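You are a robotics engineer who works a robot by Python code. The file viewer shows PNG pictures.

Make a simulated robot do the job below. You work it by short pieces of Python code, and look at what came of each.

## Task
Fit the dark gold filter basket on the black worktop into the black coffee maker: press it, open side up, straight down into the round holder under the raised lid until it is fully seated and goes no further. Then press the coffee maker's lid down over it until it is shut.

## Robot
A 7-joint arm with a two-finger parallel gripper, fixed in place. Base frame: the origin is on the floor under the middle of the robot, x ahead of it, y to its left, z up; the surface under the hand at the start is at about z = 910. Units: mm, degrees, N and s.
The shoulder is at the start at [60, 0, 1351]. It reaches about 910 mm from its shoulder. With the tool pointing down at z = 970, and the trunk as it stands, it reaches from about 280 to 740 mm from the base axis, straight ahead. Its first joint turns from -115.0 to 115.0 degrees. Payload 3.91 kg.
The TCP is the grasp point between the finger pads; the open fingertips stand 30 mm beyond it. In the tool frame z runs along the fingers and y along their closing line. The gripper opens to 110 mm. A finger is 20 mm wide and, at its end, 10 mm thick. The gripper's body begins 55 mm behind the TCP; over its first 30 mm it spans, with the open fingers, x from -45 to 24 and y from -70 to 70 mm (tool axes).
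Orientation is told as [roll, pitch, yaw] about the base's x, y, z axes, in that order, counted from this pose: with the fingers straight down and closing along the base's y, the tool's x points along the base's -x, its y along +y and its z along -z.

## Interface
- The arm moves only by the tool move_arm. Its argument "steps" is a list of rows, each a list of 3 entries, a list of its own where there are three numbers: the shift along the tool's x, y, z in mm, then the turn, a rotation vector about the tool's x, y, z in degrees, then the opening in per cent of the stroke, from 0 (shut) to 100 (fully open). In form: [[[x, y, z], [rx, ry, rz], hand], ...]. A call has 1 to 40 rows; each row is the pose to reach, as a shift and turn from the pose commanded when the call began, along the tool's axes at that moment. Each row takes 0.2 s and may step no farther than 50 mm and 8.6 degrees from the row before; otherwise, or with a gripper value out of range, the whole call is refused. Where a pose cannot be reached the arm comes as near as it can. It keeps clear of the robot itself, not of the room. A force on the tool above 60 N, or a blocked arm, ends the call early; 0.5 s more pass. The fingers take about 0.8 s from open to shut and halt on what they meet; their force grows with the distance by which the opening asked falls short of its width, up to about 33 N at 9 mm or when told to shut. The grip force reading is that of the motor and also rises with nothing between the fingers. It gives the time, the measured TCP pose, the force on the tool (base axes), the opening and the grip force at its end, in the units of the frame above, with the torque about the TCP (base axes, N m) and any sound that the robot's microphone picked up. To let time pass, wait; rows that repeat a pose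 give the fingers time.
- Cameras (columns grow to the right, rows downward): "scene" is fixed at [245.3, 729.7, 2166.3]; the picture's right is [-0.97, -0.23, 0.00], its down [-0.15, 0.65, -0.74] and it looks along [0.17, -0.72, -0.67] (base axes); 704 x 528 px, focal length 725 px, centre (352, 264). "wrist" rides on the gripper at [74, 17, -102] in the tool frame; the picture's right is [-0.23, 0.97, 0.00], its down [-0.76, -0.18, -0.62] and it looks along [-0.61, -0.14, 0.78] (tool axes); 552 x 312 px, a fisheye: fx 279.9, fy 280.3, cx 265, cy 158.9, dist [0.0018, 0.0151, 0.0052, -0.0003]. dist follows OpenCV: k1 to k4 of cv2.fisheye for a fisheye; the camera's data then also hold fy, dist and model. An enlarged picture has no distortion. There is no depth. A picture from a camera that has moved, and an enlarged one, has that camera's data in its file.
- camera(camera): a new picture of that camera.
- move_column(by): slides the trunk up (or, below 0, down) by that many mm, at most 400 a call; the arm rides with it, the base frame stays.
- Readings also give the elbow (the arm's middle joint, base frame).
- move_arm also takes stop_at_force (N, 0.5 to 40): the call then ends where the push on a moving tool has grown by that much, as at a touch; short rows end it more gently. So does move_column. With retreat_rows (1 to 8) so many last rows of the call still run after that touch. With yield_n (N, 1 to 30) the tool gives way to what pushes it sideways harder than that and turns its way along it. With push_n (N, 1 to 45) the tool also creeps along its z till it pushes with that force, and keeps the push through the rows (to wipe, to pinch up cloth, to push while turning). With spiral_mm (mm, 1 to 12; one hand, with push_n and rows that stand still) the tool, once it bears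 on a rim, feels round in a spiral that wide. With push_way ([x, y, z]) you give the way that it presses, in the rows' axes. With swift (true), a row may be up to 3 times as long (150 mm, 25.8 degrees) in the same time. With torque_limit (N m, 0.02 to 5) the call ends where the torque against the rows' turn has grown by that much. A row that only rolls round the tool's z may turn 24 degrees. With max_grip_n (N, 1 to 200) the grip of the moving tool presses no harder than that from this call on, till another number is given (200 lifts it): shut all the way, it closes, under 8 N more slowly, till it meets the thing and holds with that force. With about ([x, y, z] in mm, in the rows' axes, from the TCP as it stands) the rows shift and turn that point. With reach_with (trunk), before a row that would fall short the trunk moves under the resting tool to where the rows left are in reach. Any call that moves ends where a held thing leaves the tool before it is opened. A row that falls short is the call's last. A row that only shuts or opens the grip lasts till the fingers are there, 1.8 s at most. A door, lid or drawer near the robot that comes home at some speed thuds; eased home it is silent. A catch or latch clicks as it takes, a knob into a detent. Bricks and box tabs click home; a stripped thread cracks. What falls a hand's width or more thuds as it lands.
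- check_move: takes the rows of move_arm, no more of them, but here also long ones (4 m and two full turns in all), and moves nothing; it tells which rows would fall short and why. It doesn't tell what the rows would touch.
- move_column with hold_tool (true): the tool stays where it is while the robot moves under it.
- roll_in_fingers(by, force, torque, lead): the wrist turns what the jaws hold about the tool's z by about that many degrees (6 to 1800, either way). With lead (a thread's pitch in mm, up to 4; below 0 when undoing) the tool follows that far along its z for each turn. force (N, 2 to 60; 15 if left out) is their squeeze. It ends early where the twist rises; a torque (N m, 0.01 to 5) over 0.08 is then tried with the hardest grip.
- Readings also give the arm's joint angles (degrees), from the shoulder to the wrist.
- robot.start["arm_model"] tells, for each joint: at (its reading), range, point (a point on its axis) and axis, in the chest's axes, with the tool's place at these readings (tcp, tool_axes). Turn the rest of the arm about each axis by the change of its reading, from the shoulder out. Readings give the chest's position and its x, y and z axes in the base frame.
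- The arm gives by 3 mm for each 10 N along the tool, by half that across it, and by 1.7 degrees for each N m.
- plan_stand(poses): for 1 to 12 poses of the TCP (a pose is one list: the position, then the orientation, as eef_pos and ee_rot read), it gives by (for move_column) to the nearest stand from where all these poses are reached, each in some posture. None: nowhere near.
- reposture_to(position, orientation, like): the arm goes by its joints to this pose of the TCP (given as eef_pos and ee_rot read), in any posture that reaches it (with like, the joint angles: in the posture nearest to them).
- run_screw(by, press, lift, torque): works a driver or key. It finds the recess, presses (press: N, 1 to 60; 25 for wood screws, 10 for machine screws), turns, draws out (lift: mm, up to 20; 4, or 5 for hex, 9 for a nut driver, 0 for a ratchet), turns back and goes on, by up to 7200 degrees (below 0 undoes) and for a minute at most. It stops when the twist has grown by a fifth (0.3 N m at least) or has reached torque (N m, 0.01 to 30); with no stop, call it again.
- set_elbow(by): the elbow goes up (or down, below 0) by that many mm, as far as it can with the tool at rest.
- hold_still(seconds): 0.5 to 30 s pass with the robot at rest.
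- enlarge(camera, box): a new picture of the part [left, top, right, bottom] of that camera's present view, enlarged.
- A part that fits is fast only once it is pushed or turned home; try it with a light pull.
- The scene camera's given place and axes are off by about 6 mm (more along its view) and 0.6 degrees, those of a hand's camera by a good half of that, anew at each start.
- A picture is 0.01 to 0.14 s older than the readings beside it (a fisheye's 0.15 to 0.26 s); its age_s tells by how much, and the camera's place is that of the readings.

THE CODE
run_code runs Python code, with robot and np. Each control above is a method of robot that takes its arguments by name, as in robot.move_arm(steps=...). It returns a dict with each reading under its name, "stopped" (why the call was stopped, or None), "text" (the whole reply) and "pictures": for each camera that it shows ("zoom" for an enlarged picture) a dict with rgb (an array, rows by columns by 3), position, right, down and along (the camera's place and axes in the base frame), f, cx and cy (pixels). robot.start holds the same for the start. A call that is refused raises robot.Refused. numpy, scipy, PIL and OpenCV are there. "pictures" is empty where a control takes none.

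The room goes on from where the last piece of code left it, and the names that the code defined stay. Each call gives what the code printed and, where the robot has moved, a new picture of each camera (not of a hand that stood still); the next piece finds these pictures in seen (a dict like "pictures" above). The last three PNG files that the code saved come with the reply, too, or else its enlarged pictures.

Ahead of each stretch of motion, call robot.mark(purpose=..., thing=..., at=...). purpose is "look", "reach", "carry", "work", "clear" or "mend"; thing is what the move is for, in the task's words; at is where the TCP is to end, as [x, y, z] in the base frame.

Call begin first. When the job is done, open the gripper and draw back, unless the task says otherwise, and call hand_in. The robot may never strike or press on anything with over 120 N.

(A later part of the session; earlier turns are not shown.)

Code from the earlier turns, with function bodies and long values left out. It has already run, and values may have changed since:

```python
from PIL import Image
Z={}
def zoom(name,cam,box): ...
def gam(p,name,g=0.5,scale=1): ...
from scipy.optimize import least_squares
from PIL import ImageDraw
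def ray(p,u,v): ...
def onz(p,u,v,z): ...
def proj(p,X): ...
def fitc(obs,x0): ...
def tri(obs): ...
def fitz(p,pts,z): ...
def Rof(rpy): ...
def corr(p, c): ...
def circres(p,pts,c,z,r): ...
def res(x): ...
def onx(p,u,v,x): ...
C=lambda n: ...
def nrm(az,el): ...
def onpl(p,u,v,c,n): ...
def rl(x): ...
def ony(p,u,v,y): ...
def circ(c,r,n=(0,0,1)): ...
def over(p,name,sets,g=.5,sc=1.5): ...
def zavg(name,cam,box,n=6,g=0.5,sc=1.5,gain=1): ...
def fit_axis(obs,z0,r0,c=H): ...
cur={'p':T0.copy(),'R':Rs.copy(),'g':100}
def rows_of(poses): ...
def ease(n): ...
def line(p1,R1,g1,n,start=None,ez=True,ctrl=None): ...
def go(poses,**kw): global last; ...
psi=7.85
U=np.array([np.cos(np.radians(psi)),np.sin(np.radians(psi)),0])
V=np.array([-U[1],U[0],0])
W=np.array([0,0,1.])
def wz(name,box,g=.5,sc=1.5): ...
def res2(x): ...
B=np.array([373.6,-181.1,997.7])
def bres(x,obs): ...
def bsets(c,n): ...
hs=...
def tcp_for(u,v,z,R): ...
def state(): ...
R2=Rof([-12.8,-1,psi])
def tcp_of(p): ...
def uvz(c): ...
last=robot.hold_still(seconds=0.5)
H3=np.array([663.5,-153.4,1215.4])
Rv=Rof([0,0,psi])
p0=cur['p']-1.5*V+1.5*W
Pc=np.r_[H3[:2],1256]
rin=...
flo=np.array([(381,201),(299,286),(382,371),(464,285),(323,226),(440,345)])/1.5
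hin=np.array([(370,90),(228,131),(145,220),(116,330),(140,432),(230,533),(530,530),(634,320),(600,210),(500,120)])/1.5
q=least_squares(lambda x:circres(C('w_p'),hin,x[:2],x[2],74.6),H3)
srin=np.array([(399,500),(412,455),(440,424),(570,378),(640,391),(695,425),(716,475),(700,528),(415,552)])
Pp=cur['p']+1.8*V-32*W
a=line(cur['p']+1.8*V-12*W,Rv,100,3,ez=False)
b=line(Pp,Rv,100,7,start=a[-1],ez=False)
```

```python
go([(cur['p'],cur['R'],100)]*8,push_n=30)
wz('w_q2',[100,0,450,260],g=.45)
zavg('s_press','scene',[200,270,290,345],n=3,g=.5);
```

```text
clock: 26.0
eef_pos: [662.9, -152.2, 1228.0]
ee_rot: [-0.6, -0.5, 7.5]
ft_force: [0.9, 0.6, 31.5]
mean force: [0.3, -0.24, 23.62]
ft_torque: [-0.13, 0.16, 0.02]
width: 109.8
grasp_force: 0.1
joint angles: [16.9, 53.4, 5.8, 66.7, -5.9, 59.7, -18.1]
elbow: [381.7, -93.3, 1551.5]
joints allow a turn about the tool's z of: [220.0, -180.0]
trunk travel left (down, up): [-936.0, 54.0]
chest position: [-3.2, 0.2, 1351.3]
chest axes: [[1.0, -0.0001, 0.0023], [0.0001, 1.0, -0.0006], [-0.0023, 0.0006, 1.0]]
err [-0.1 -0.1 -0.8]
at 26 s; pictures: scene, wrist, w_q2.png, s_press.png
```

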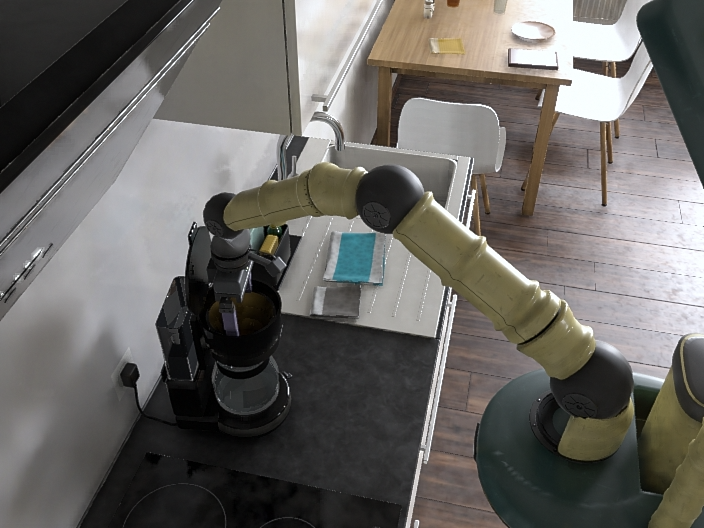

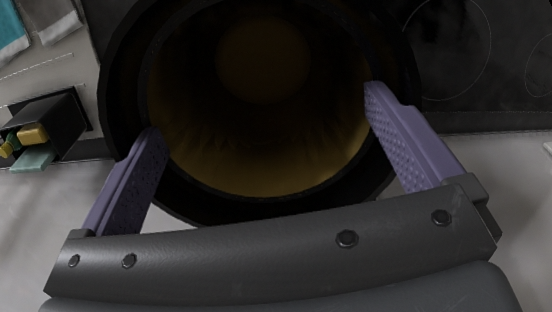

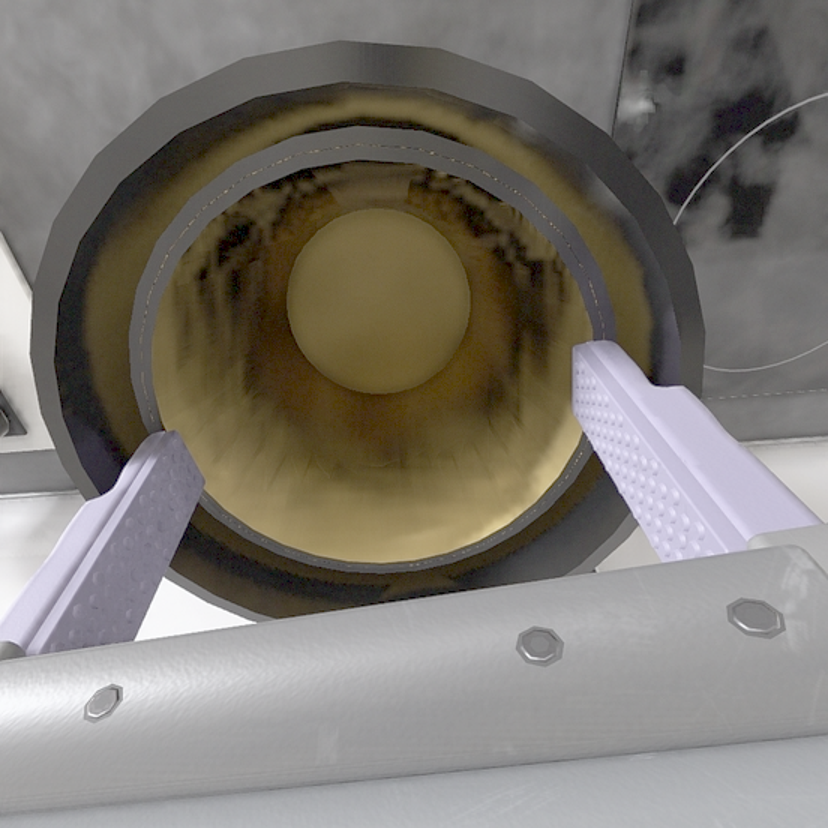

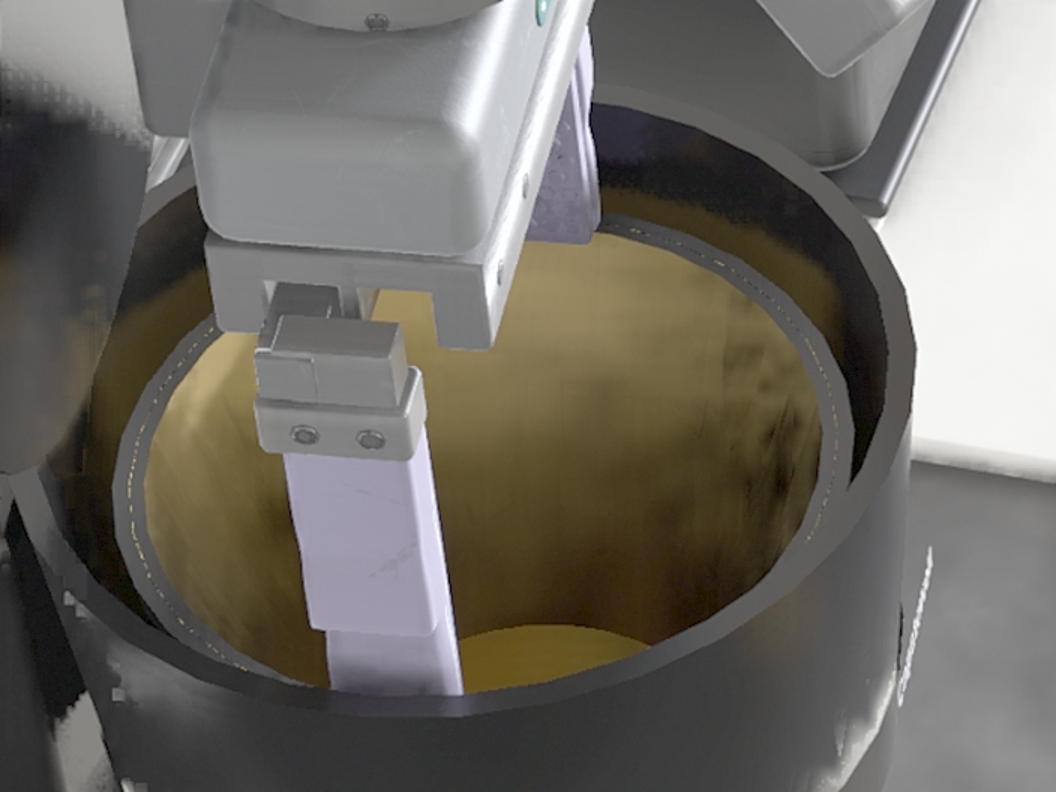

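```python
from scipy.ndimage import map_coordinates,gaussian_filter
def edges(p,P,Pout,w=6,sign=0,ch=None):
    g=p['rgb'].astype(float); g=np.sqrt(g.mean(2)) if ch is None else ch(g); g=gaussian_filter(g,.8)
    a=proj(p,P);b=proj(p,Pout);t=np.gradient(a,axis=0);t/=np.linalg.norm(t,axis=1)[:,None]
    n=np.c_[-t[:,1],t[:,0]];n*=np.sign(((b-a)*n).sum(1))[:,None];s=np.arange(-w,w+.01,.25);out=[]
    for q,m in zip(a,n):
        v=map_coordinates(g,[q[1]+s*m[1],q[0]+s*m[0]],order=3);d=np.gradient(v);d=np.abs(d) if sign==0 else d*sign
        out.append(q+s[d.argmax()]*m)
    return np.array(out)
def arc(c,r,a0,a1,n=40):
    t=np.radians(np.linspace(a0,a1,n));return np.array(c)+r*np.c_[np.cos(t),np.sin(t),0*t]
def rfit(f,x0): 
    s=least_squares(f,x0,loss='soft_l1',f_scale=.2);return s.x,np.median(np.abs(s.fun))
gold=lambda g:(g[...,0]-g[...,2])/(g.mean(2)+15)
p=C('s_b2')
e1=edges(p,arc(B,59.7,0,360),arc(B,61,0,360),ch=gold,sign=-1)
xb,m=rfit(lambda x:circres(p,e1,x[:2],B[2],x[2]),[*B[:2],59.7]);print(xb,m)
c0=np.r_[xb[:2],B[2]]
e2=edges(p,arc(c0-85*W,41,30,165),arc(c0-85*W,42,30,165),ch=gold,sign=-1)
print('base',rfit(lambda x:circres(p,e2,xb[:2],B[2]-x[0],x[1]),[85,41]))
e3=edges(p,arc(c0-81.3*W,36.6,215,345),arc(c0-81.3*W,38,215,345),sign=-1)
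print('inner floor',rfit(lambda x:circres(p,e3,xb[:2],B[2]-x[0],x[1]),[81,36]))
def show(p,name,es,g=.5):
    I=Image.fromarray((255*(p['rgb']/255.)**g).astype(np.uint8));I=I.resize((int(I.width*1.5),int(I.height*1.5)),Image.BICUBIC);d=ImageDraw.Draw(I)
    for u,v in (np.vstack(es)+.5)*1.5: d.ellipse([u-1,v-1,u+1,v+1],fill='red')
    I.save(name+'.png')
show(p,'o1',[e1,e2,e3])
p=C('w_in')
e1=edges(p,arc(H3,74.6,30,340),arc(H3,76,30,340),sign=1)
xh,m=rfit(lambda x:circres(p,e1,x[:2],H3[2],x[2]),[*H3[:2],74.6]);print(xh,m);c0=np.r_[xh[:2],H3[2]]
e2=edges(p,arc(c0-104*W,12.3,-85,50),arc(c0-104*W,13,-85,50),w=3,sign=1)
print('hole',rfit(lambda x:circres(p,e2,xh[:2],H3[2]-x[0],x[1]),[104,12]))
e3=edges(p,arc(c0-104*W,53,-55,40),arc(c0-104*W,54,-55,40),w=7,sign=1)
print('floor',rfit(lambda x:circres(p,e3,xh[:2],H3[2]-x[0],x[1]),[104,53]))
show(p,'o2',[e1,e2,e3])
p=dict(C('w_c2'));p['rgb']=np.clip(gaussian_filter(p['rgb'].astype(float),(1,1,0))*5,0,255);over(p,'o3',[(circ(H3-104*W,53),'red')],g=.5)
```

```text
[ 374.12 -181.29   59.69] 0.14064705424378943
base (array([87.29, 39.53]), np.float64(0.20319865944495064))
inner floor (array([81.84, 36.78]), np.float64(0.1718581176332421))
[ 663.24 -153.26   74.76] 0.10196772362802875
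hole (array([103.16,  11.85]), np.float64(0.09227984313600146))
floor (array([103.85,  53.34]), np.float64(0.11050189130878607))
at 26 s; pictures: o1.png, o2.png, o3.png
```

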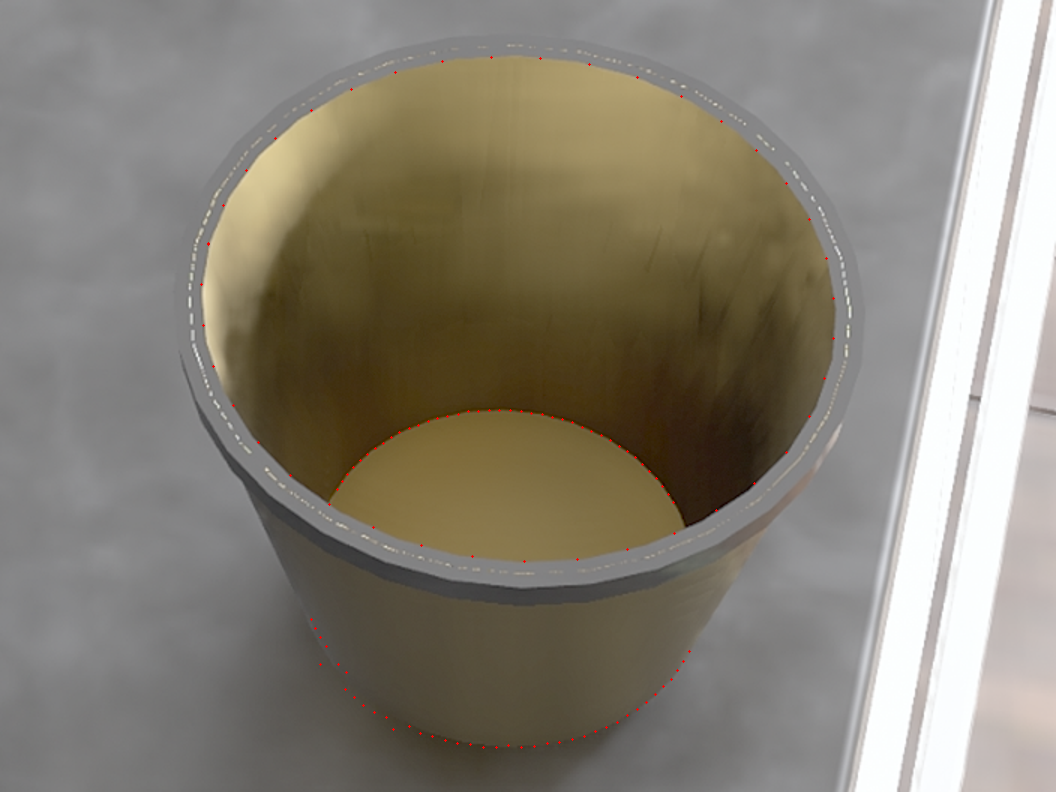

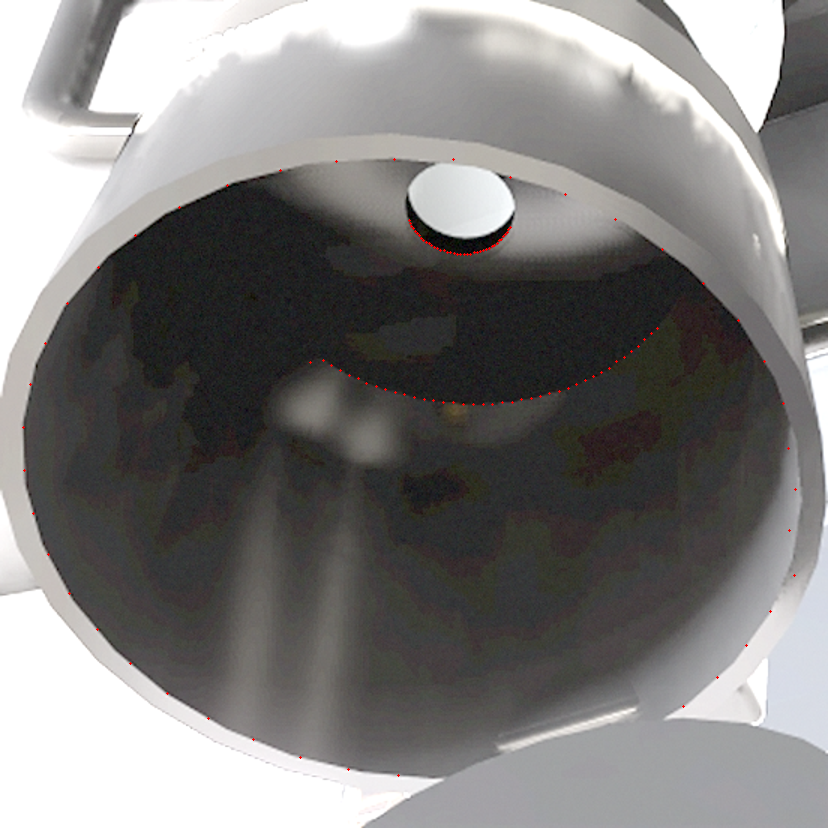

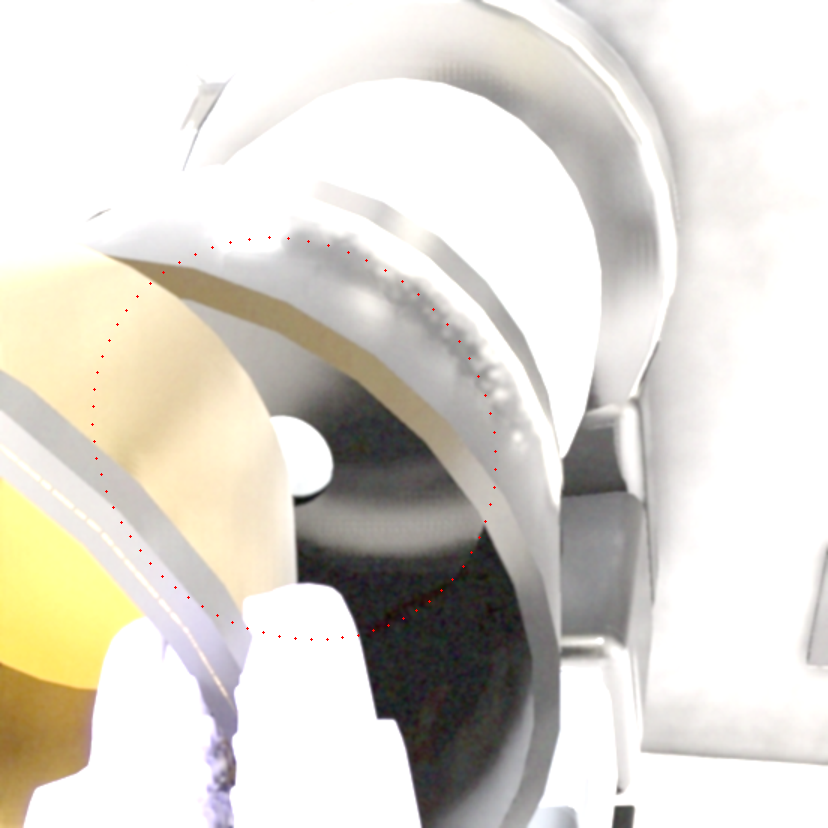

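```python
cur.update(p=np.array([663.25,-151.6,1228.6-9.4]),R=Rv)
robot.mark(purpose='work',thing='dark gold filter basket',at=[662,-151.6,1215])
p0=cur['p'].copy()
go([(p0+7*W,Rv,100),(p0+12*W,Rv,100),(p0+13*W-.5*U,Rv,76),(p0+12*W-1*U,Rv,76),(p0+9*W-1.5*U,Rv,76),(p0+4*W-1.5*U,Rv,76),(p0-1*W-1.5*U,Rv,76),(p0-4*W-1.5*U,Rv,76)])
wz('w_i',[100,0,450,260],g=.45)
zavg('s_i','scene',[200,270,290,345],n=2,g=.5);print(tcp_of(Z['w_i'])[0])
```

```text
clock: 27.9
eef_pos: [660.6, -146.6, 1215.6]
ee_rot: [1.8, -0.4, 7.6]
ft_force: [-1.3, 8.3, 15.4]
ft_torque: [0.96, 0.39, 0.06]
width: 84.9
grasp_force: 4.7
joint angles: [17.9, 54.2, 7.0, 67.4, -4.5, 59.0, -19.1]
elbow: [382.9, -95.4, 1550.3]
joints allow a turn about the tool's z of: [220.0, -180.0]
trunk travel left (down, up): [-936.0, 54.0]
chest position: [-2.7, 2.4, 1351.4]
chest axes: [[1.0, 0.0, 0.0012], [0.0, 1.0, -0.0014], [-0.0012, 0.0014, 1.0]]
err [-1.16  5.2   0.4 ]
[ 661.78 -146.86 1214.66]
at 28 s; pictures: scene, wrist, w_i.png, s_i.png
```

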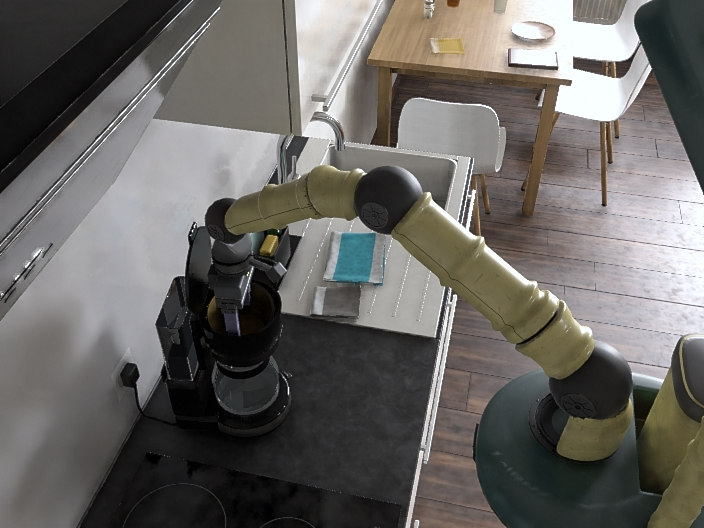

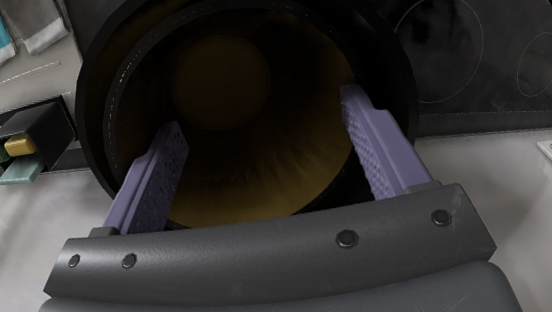

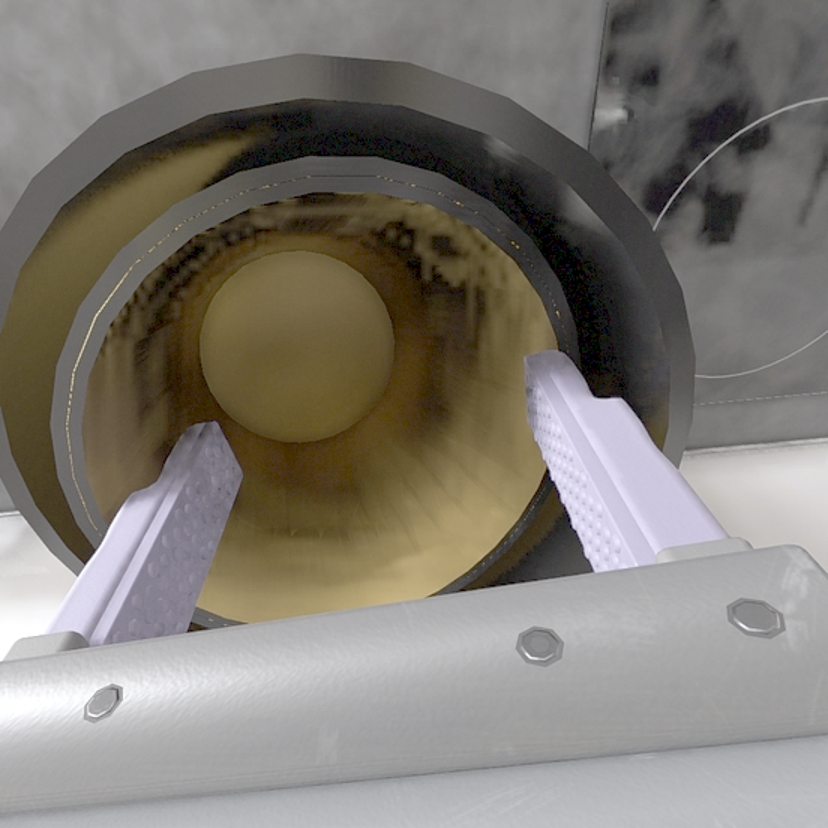

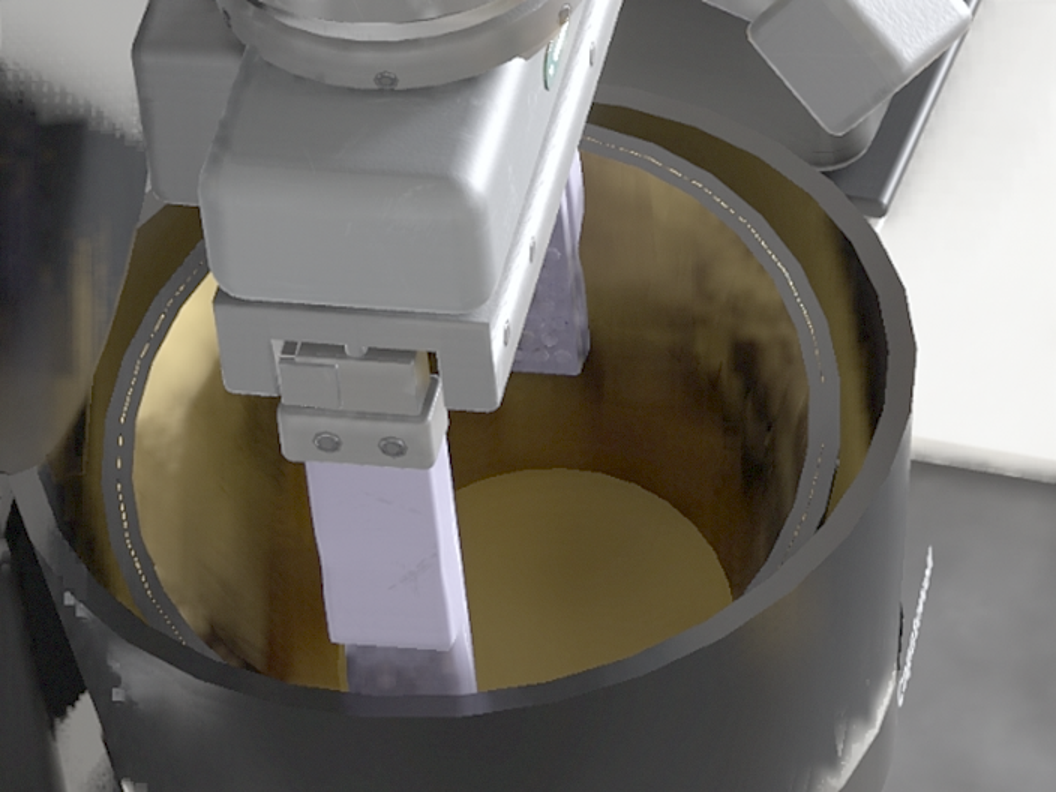

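```python
cur['p'][2]-=5
robot.mark(purpose='mend',thing='dark gold filter basket',at=(cur['p']+28*W).tolist())
go(line(cur['p']+28*W,Rv,76,6))
wz('w_j',[100,0,450,260],g=.45)
zavg('s_j','scene',[200,270,290,345],n=2,g=.5);print(tcp_of(Z['w_j'])[0])
```

```text
clock: 29.5
eef_pos: [663.3, -153.0, 1235.5]
ee_rot: [0.0, -0.1, 7.6]
ft_force: [-0.7, -0.4, 0.4]
ft_torque: [0.0, -0.03, 0.0]
width: 83.6
grasp_force: 0.0
joint angles: [17.1, 52.3, 6.0, 66.8, -5.4, 61.0, -18.4]
elbow: [377.4, -92.8, 1558.2]
joints allow a turn about the tool's z of: [220.0, -180.0]
trunk travel left (down, up): [-936.0, 54.0]
chest position: [0.0, 0.2, 1351.2]
chest axes: [[1.0, -0.0001, -0.0001], [0.0001, 1.0, -0.0002], [0.0001, 0.0002, 1.0]]
err [ 1.54 -1.2  -2.7 ]
[ 661.94 -152.6  1236.93]
at 29 s; pictures: scene, wrist, w_j.png, s_j.png
```

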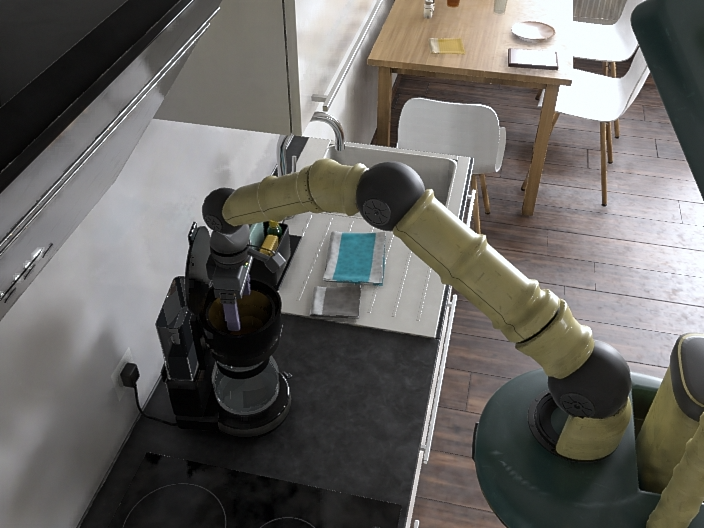

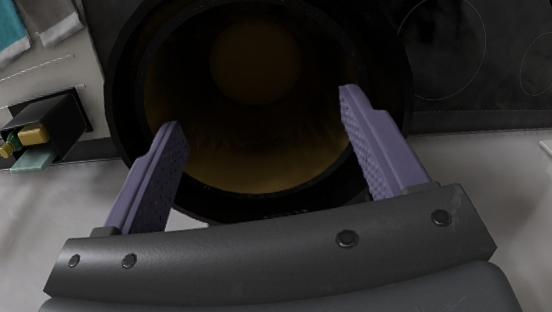

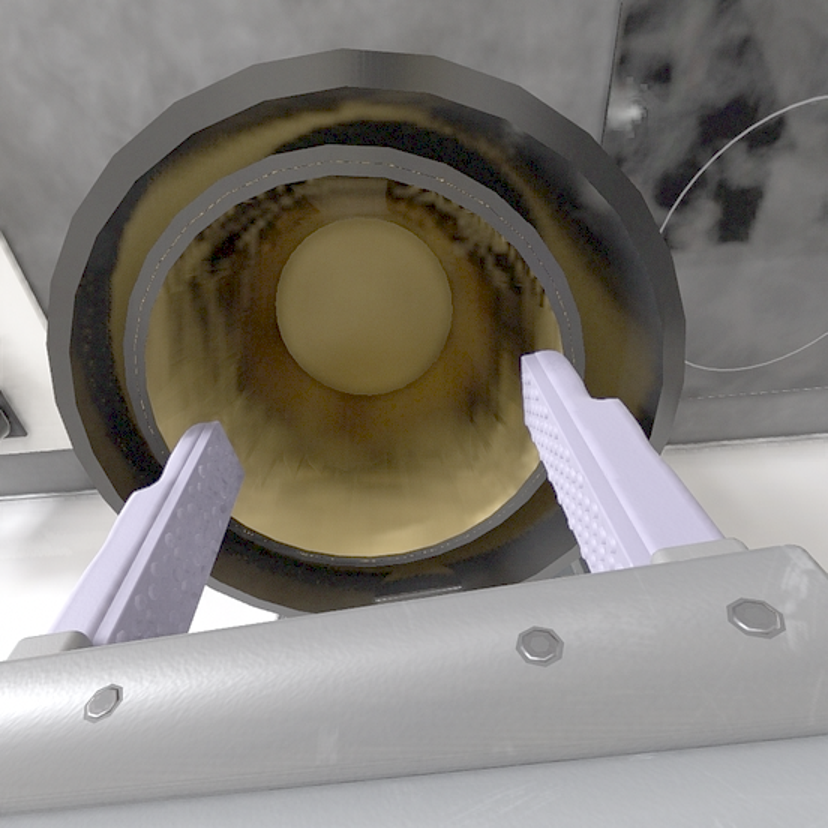

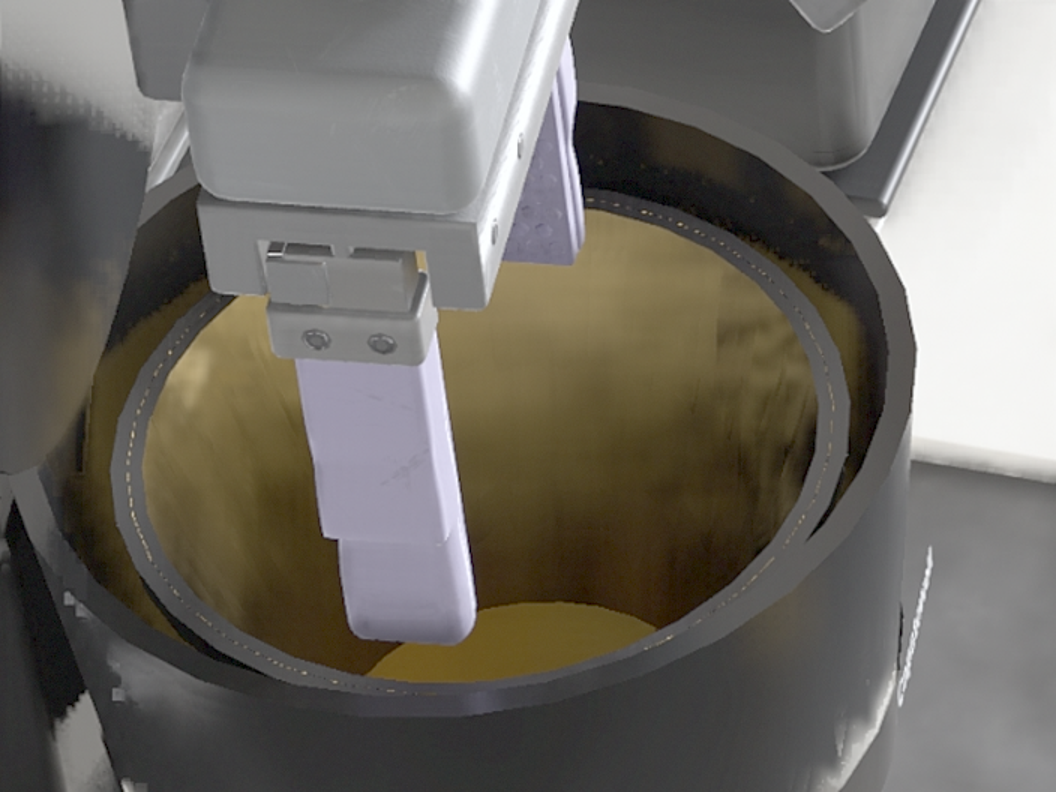

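```python
def measure(name,b0,h0,verbose=True):
    p=C(name);Tp,Tr=tcp_of(Z[name])
    xb=np.r_[b0,0,0];xh=np.array(h0,float)
    for w in (9,4):
        n=np.array([xb[3],xb[4],1]);c=xb[:3]
        e1=np.vstack([edges(p,arc(c,59.7,a,b,20),arc(c,61,a,b,20),w=w,ch=gold,sign=-1) for a,b in ((120,255),(-45,60))])
        cf=c-81.6*n;e2=edges(p,arc(cf,36.7,0,350,30),arc(cf,38,0,350,30),w=w,sign=-1)
        xb,m=rfit(lambda x:bres(x,[(p,e1,0,59.7),(p,e2,81.6,36.7)]),xb)
        e3=edges(p,arc(xh,74.7,110,270,40),arc(xh,76,110,270,40),w=w,sign=1)
        xh,m2=rfit(lambda x:circres(p,e3,x[:2],x[2],74.7),xh)
    d=xb[:3]-xh;f=lambda d:np.round([d@U,d@V,d[2]],1)
    print('basket-holder',f(d),'tilt',np.degrees(xb[3:]),'holder-tcp',f(xh-Tp),'basket-tcp',f(xb[:3]-Tp),'res',round(m,2),round(m2,2),'holder',xh)
    show(p,name,[e1,e2,e3],g=.45);return xb,xh,Tp
measure('w_p',H3-2.6*U+3.2*V-14.5*W,H3+1.6*V+1.3*W)
measure('w_q2',H3-2.6*U+2*V-16*W,H3)
xb,xh,Tp=measure('w_j',H3-4*V-16*W,H3)
```

```text
basket-holder [ -2.5   3.2 -13.5] tilt [0.54 0.14] holder-tcp [  1.1  -0.5 -41. ] basket-tcp [ -1.4   2.7 -54.5] res 0.12 0.19 holder [ 663.39 -153.12 1214.82]
basket-holder [ -2.1   2.8 -13.9] tilt [ 0.52 -0.07] holder-tcp [ -0.1  -2.  -12.8] basket-tcp [ -2.3   0.8 -26.7] res 0.09 0.19 holder [ 662.8  -155.19 1215.61]
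basket-holder [ -0.6  -2.6 -13.4] tilt [ 0.54 -0.02] holder-tcp [  0.3  -2.1 -20.2] basket-tcp [ -0.3  -4.7 -33.6] res 0.13 0.21 holder [ 662.55 -154.62 1216.72]
at 29 s; pictures: w_p.png, w_q2.png, w_j.png
```

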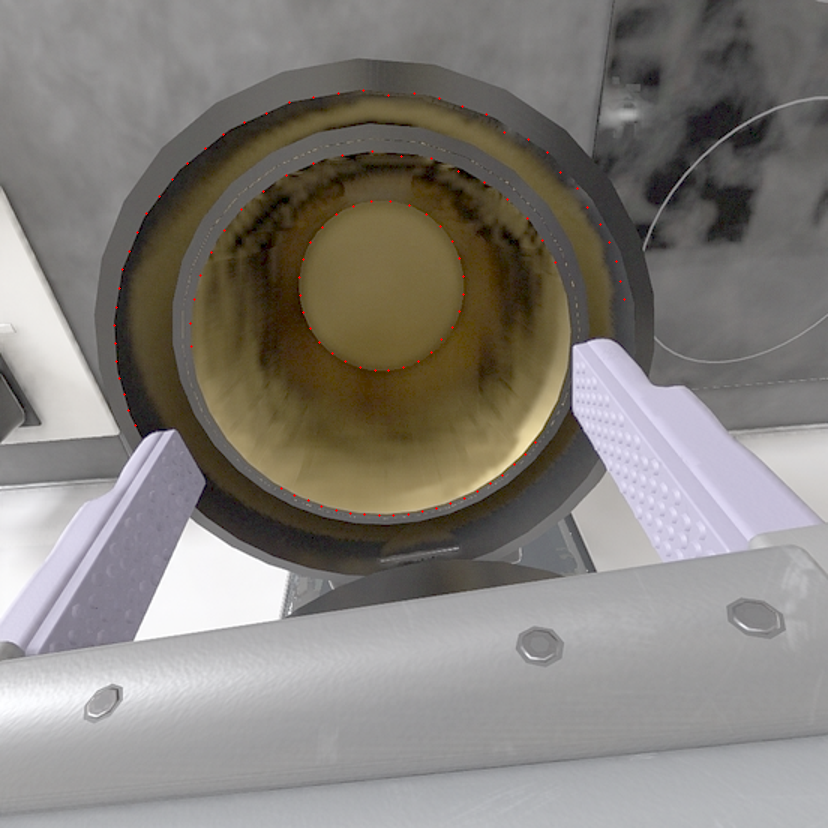

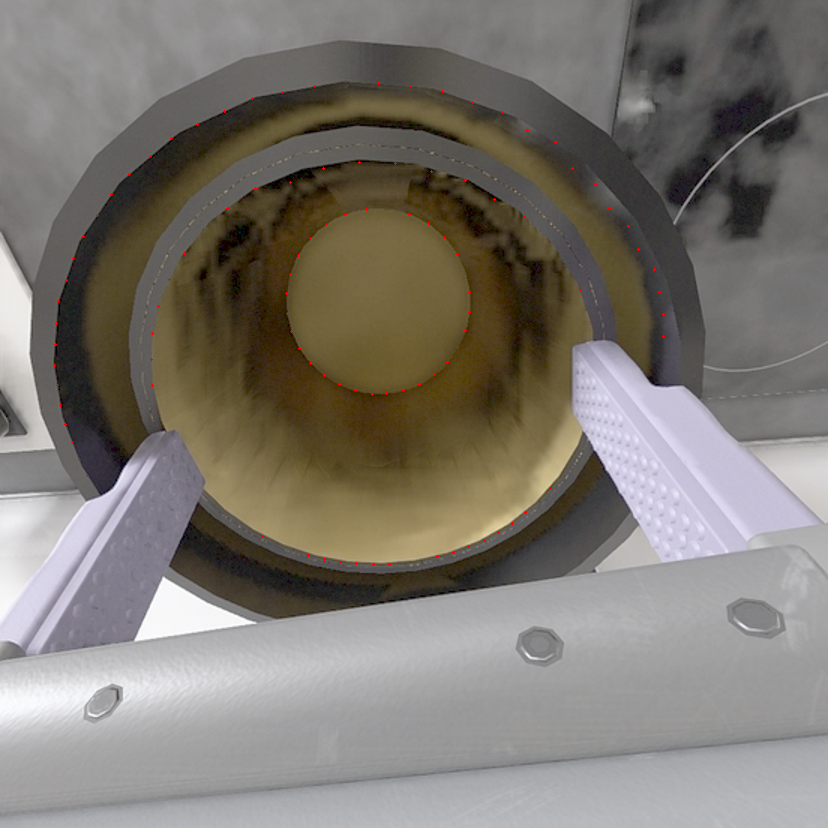

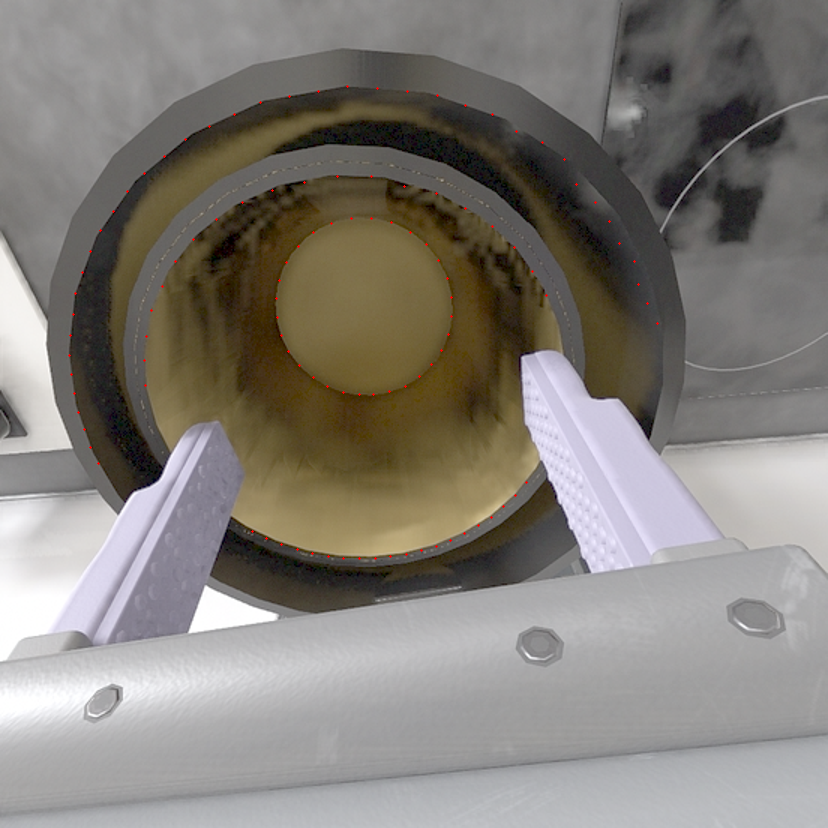

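```python
def measure2(wn,sn,b0):
    p=C(wn);s=C(sn);Tp,Tr=tcp_of(Z[wn])
    hw=H3.copy();hsn=H3.copy();d=np.array(b0,float);rb,ro=59.7,79.9
    for w in (7,3):
        eb=np.vstack([edges(p,arc(hw+d,rb,a,b,30),arc(hw+d,61,a,b,30),w=w,ch=gold,sign=-1) for a,b in ((115,265),(-55,65))])
        eh=edges(p,arc(hw,ro,105,285,60),arc(hw,82,105,285,60),w=w,sign=1)
        sb_=np.vstack([edges(s,arc(hsn+d,rb,a,b,30),arc(hsn+d,61,a,b,30),w=w,ch=gold,sign=-1) for a,b in ((185,265),(-10,50))])
        sh_=np.vstack([edges(s,arc(hsn,74.7,60,265,70),arc(hsn,76,60,265,70),w=4,sign=1)])
        so_=edges(s,arc(hsn,ro,195,220,15),arc(hsn,82,195,220,15),w=4,sign=1)
        def f(x):
            hw,hs2,d,rb,ro,ri=x[:3],np.r_[x[3:5],H3[2]],x[5:8],x[8],x[9],x[10]
            cr=lambda p,e,c,r:circres(p,e,c[:2],c[2],r)
            return cr(p,eb,hw+d,rb)+cr(p,eh,hw,ro)+cr(s,sb_,hs2+d,rb)+cr(s,sh_,hs2,ri)+cr(s,so_,hs2,ro)
        x,m=rfit(f,np.r_[hw,hsn[:2],d,rb,ro,74.7]);hw,hsn,d,rb,ro=x[:3],np.r_[x[3:5],H3[2]],x[5:8],x[8],x[9]
    g=lambda d:np.round([d@U,d@V,d[2]],1)
    print(wn,'basket-holder',g(d),'radii',x[8:],'holder-tcp',g(hw-Tp),'basket-tcp',g(hw+d-Tp),hw,hsn,round(m,2))
    show(p,'o1',[eb,eh],g=.45);show(s,'o2',[sb_,sh_,so_]);return hw-Tp,d
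measure2('w_p','s_before',-2.5*U+2.5*V-15*W)
measure2('w_q2','s_press',-2.5*U+2*V-15*W)
ht,d=measure2('w_j','s_j',-.6*U-3.5*V-15*W)
```

```text
w_p basket-holder [ -2.4   2.2 -16.5] radii [59.78 79.5  74.48] holder-tcp [  1.    0.5 -38.5] basket-tcp [ -1.4   2.7 -55. ] [ 663.14 -152.2  1217.29] [ 663.43 -154.04 1215.4 ] 0.12
w_q2 basket-holder [ -2.2   1.6 -16.5] radii [59.73 79.62 74.64] holder-tcp [ -0.1  -0.8 -10.6] basket-tcp [ -2.3   0.8 -27.1] [ 662.66 -153.92 1217.86] [ 663.51 -153.87 1215.4 ] 0.11
w_j basket-holder [ -0.5  -3.9 -16.4] radii [59.72 79.42 74.5 ] holder-tcp [  0.1  -0.8 -17.7] basket-tcp [ -0.3  -4.8 -34.1] [ 662.18 -153.42 1219.24] [ 663.41 -154.02 1215.4 ] 0.11
at 29 s; pictures: o1.png, o2.png
```

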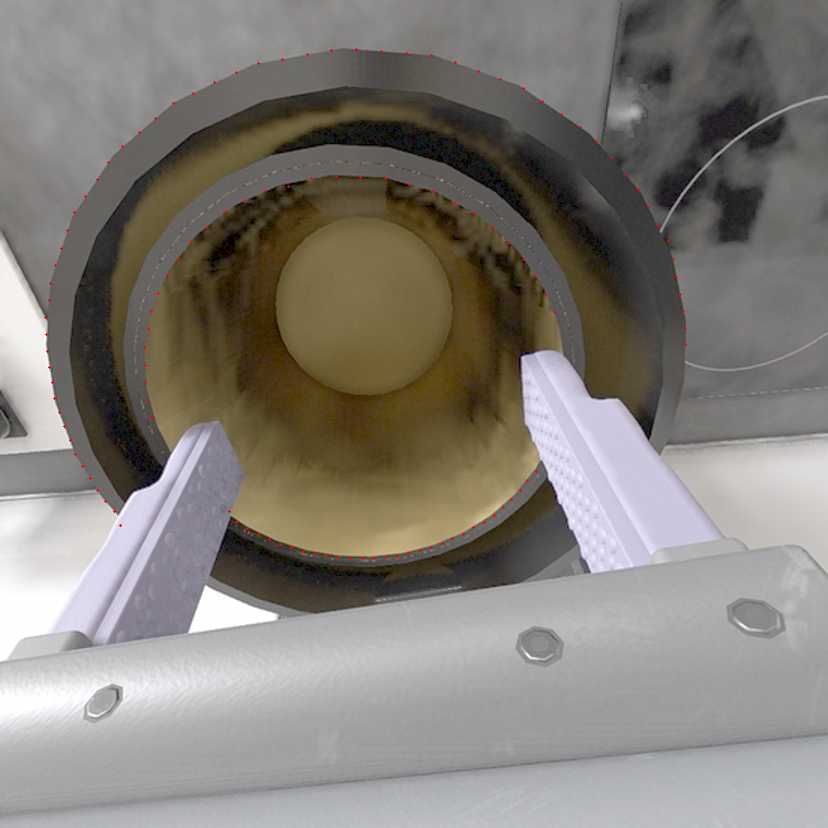

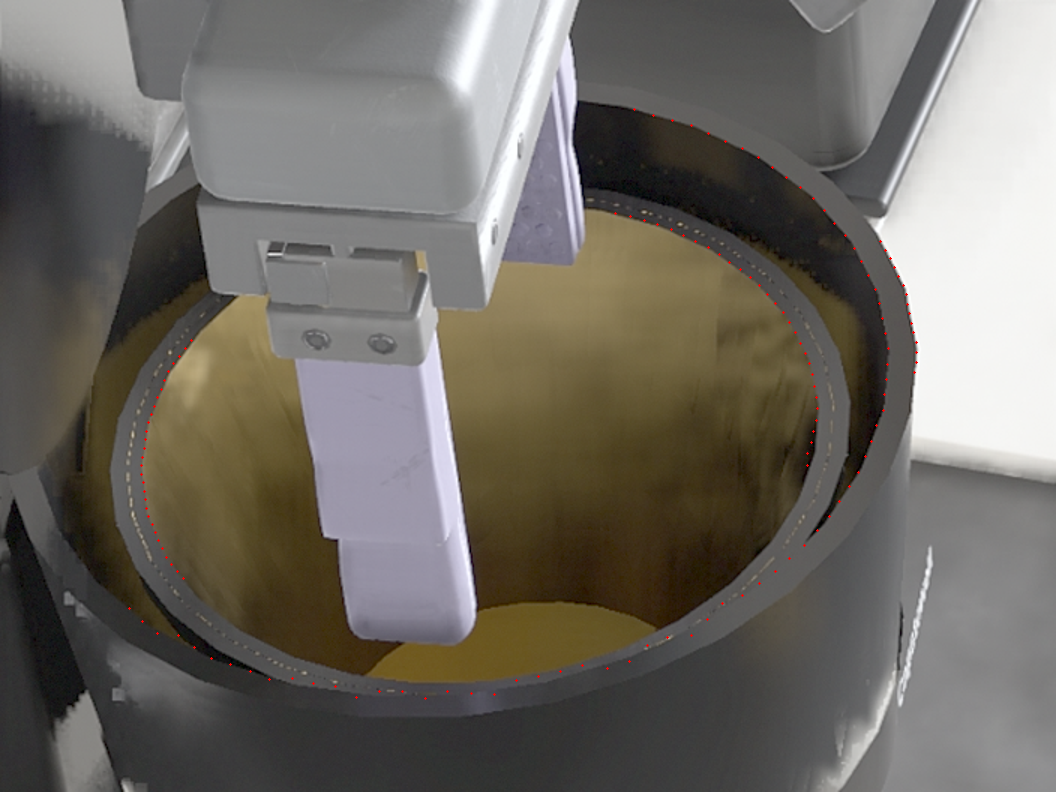

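```python
cur.update(p=np.array([662.6,-152.7,1235.5]),R=Rv,g=76)
Hc=cur['p']+np.r_[ht[:2],0]
robot.mark(purpose='mend',thing='dark gold filter basket',at=(Hc-44*W).tolist())
a=[(Hc-1*W,Rv,58),(Hc-4*W,Rv,52)];a+=line(Hc-44*W,Rv,52,6,start=a[-1])
a+=[(Hc-44*W,Rv,g) for g in (56,60,63,66,69,72,72)]
go(a)
wz('w_k',[100,0,450,260],g=.45)
zavg('s_k','scene',[200,270,290,345],n=2,g=.5);print(tcp_of(Z['w_k'])[0])
```

```text
clock: 32.8
eef_pos: [660.4, -153.0, 1191.8]
ee_rot: [0.0, 0.0, 7.6]
ft_force: [-0.1, 0.8, -0.1]
mean force: [-0.06, 0.12, 0.13]
ft_torque: [0.01, 0.01, 0.0]
width: 76.6
grasp_force: 0.1
joint angles: [17.2, 55.7, 5.7, 68.6, -5.6, 56.0, -18.4]
elbow: [388.2, -97.2, 1540.4]
joints allow a turn about the tool's z of: [220.0, -180.0]
trunk travel left (down, up): [-936.0, 54.0]
chest position: [0.3, -0.0, 1351.1]
chest axes: [[1.0, -0.0001, -0.0003], [0.0001, 1.0, 0.0], [0.0003, 0.0, 1.0]]
err [-2.44  0.52  0.3 ]
[ 661.82 -154.35 1190.57]
at 33 s; pictures: scene, wrist, w_k.png, s_k.png
```

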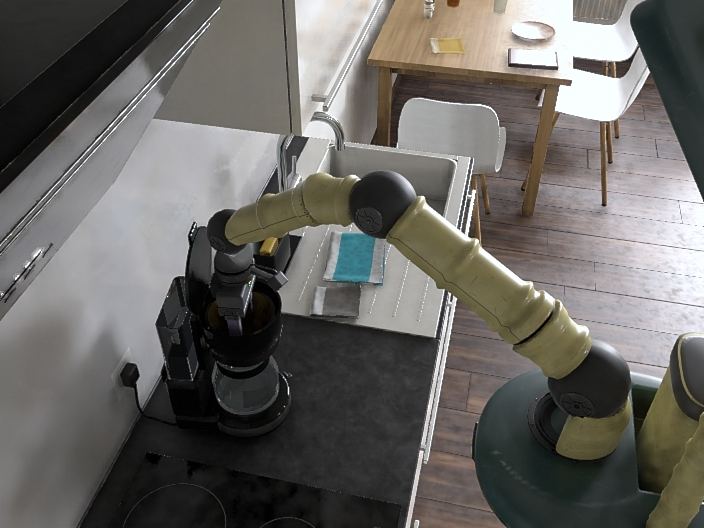

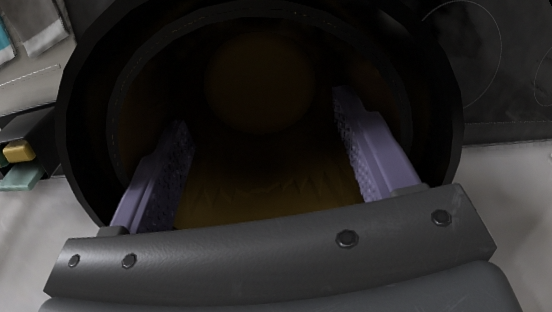

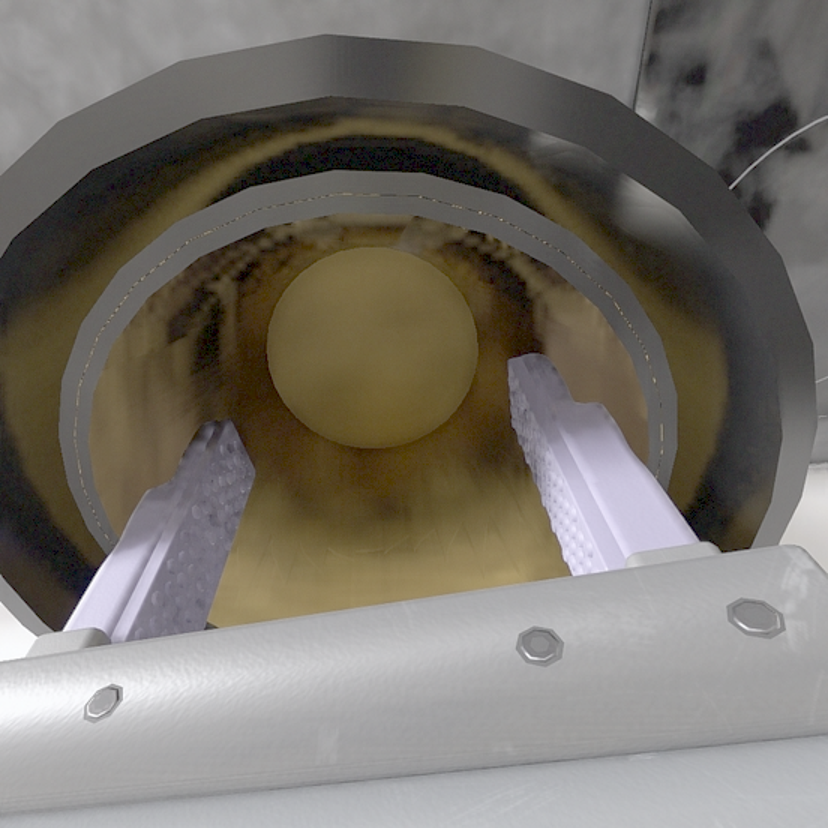

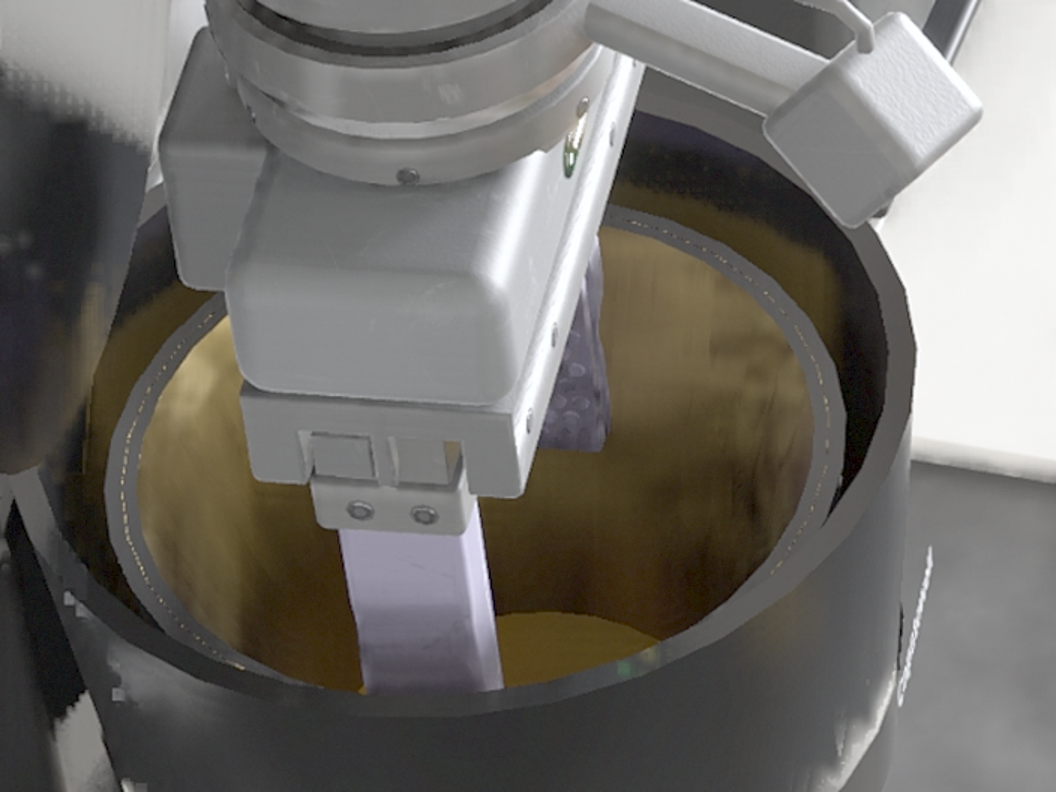

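```python
p0=cur['p'].copy()
robot.mark(purpose='mend',thing='dark gold filter basket',at=(p0+48*W).tolist())
a=[(p0,Rv,62),(p0+3*W,Rv,62)]+line(p0+44*W,Rv,62,4,start=(p0+3*W,Rv,62),ez=False)+[(p0+48*W,Rv,72),(p0+48*W,Rv,100),(p0+47*W,Rv,100)]
go(a)
wz('w_l',[100,0,450,260],g=.45)
zavg('s_l2','scene',[200,270,290,345],n=2,g=.5)
ht,d=measure2('w_l','s_l2',-.6*U-0*V-16*W)
```

```text
clock: 35.7
eef_pos: [660.7, -152.3, 1238.2]
ee_rot: [0.0, 0.0, 7.6]
ft_force: [0.0, 0.0, -0.7]
ft_torque: [0.05, -0.02, 0.0]
width: 109.4
grasp_force: 0.0
joint angles: [17.2, 52.0, 5.9, 67.0, -5.3, 61.2, -18.7]
elbow: [377.2, -94.5, 1558.1]
joints allow a turn about the tool's z of: [220.0, -180.0]
trunk travel left (down, up): [-936.0, 54.0]
chest position: [0.4, -0.1, 1351.2]
chest axes: [[1.0, -0.0001, -0.0003], [0.0001, 1.0, 0.0001], [0.0003, -0.0001, 1.0]]
err [-2.14  1.22 -0.3 ]
w_l basket-holder [ -0.3  -0.4 -16.7] radii [59.77 79.36 74.4 ] holder-tcp [  0.7   0.1 -21.2] basket-tcp [  0.5  -0.4 -37.8] [ 661.38 -155.21 1216.29] [ 663.33 -154.09 1215.4 ] 0.11
at 36 s; pictures: scene, wrist, s_l2.png, o1.png, o2.png
```

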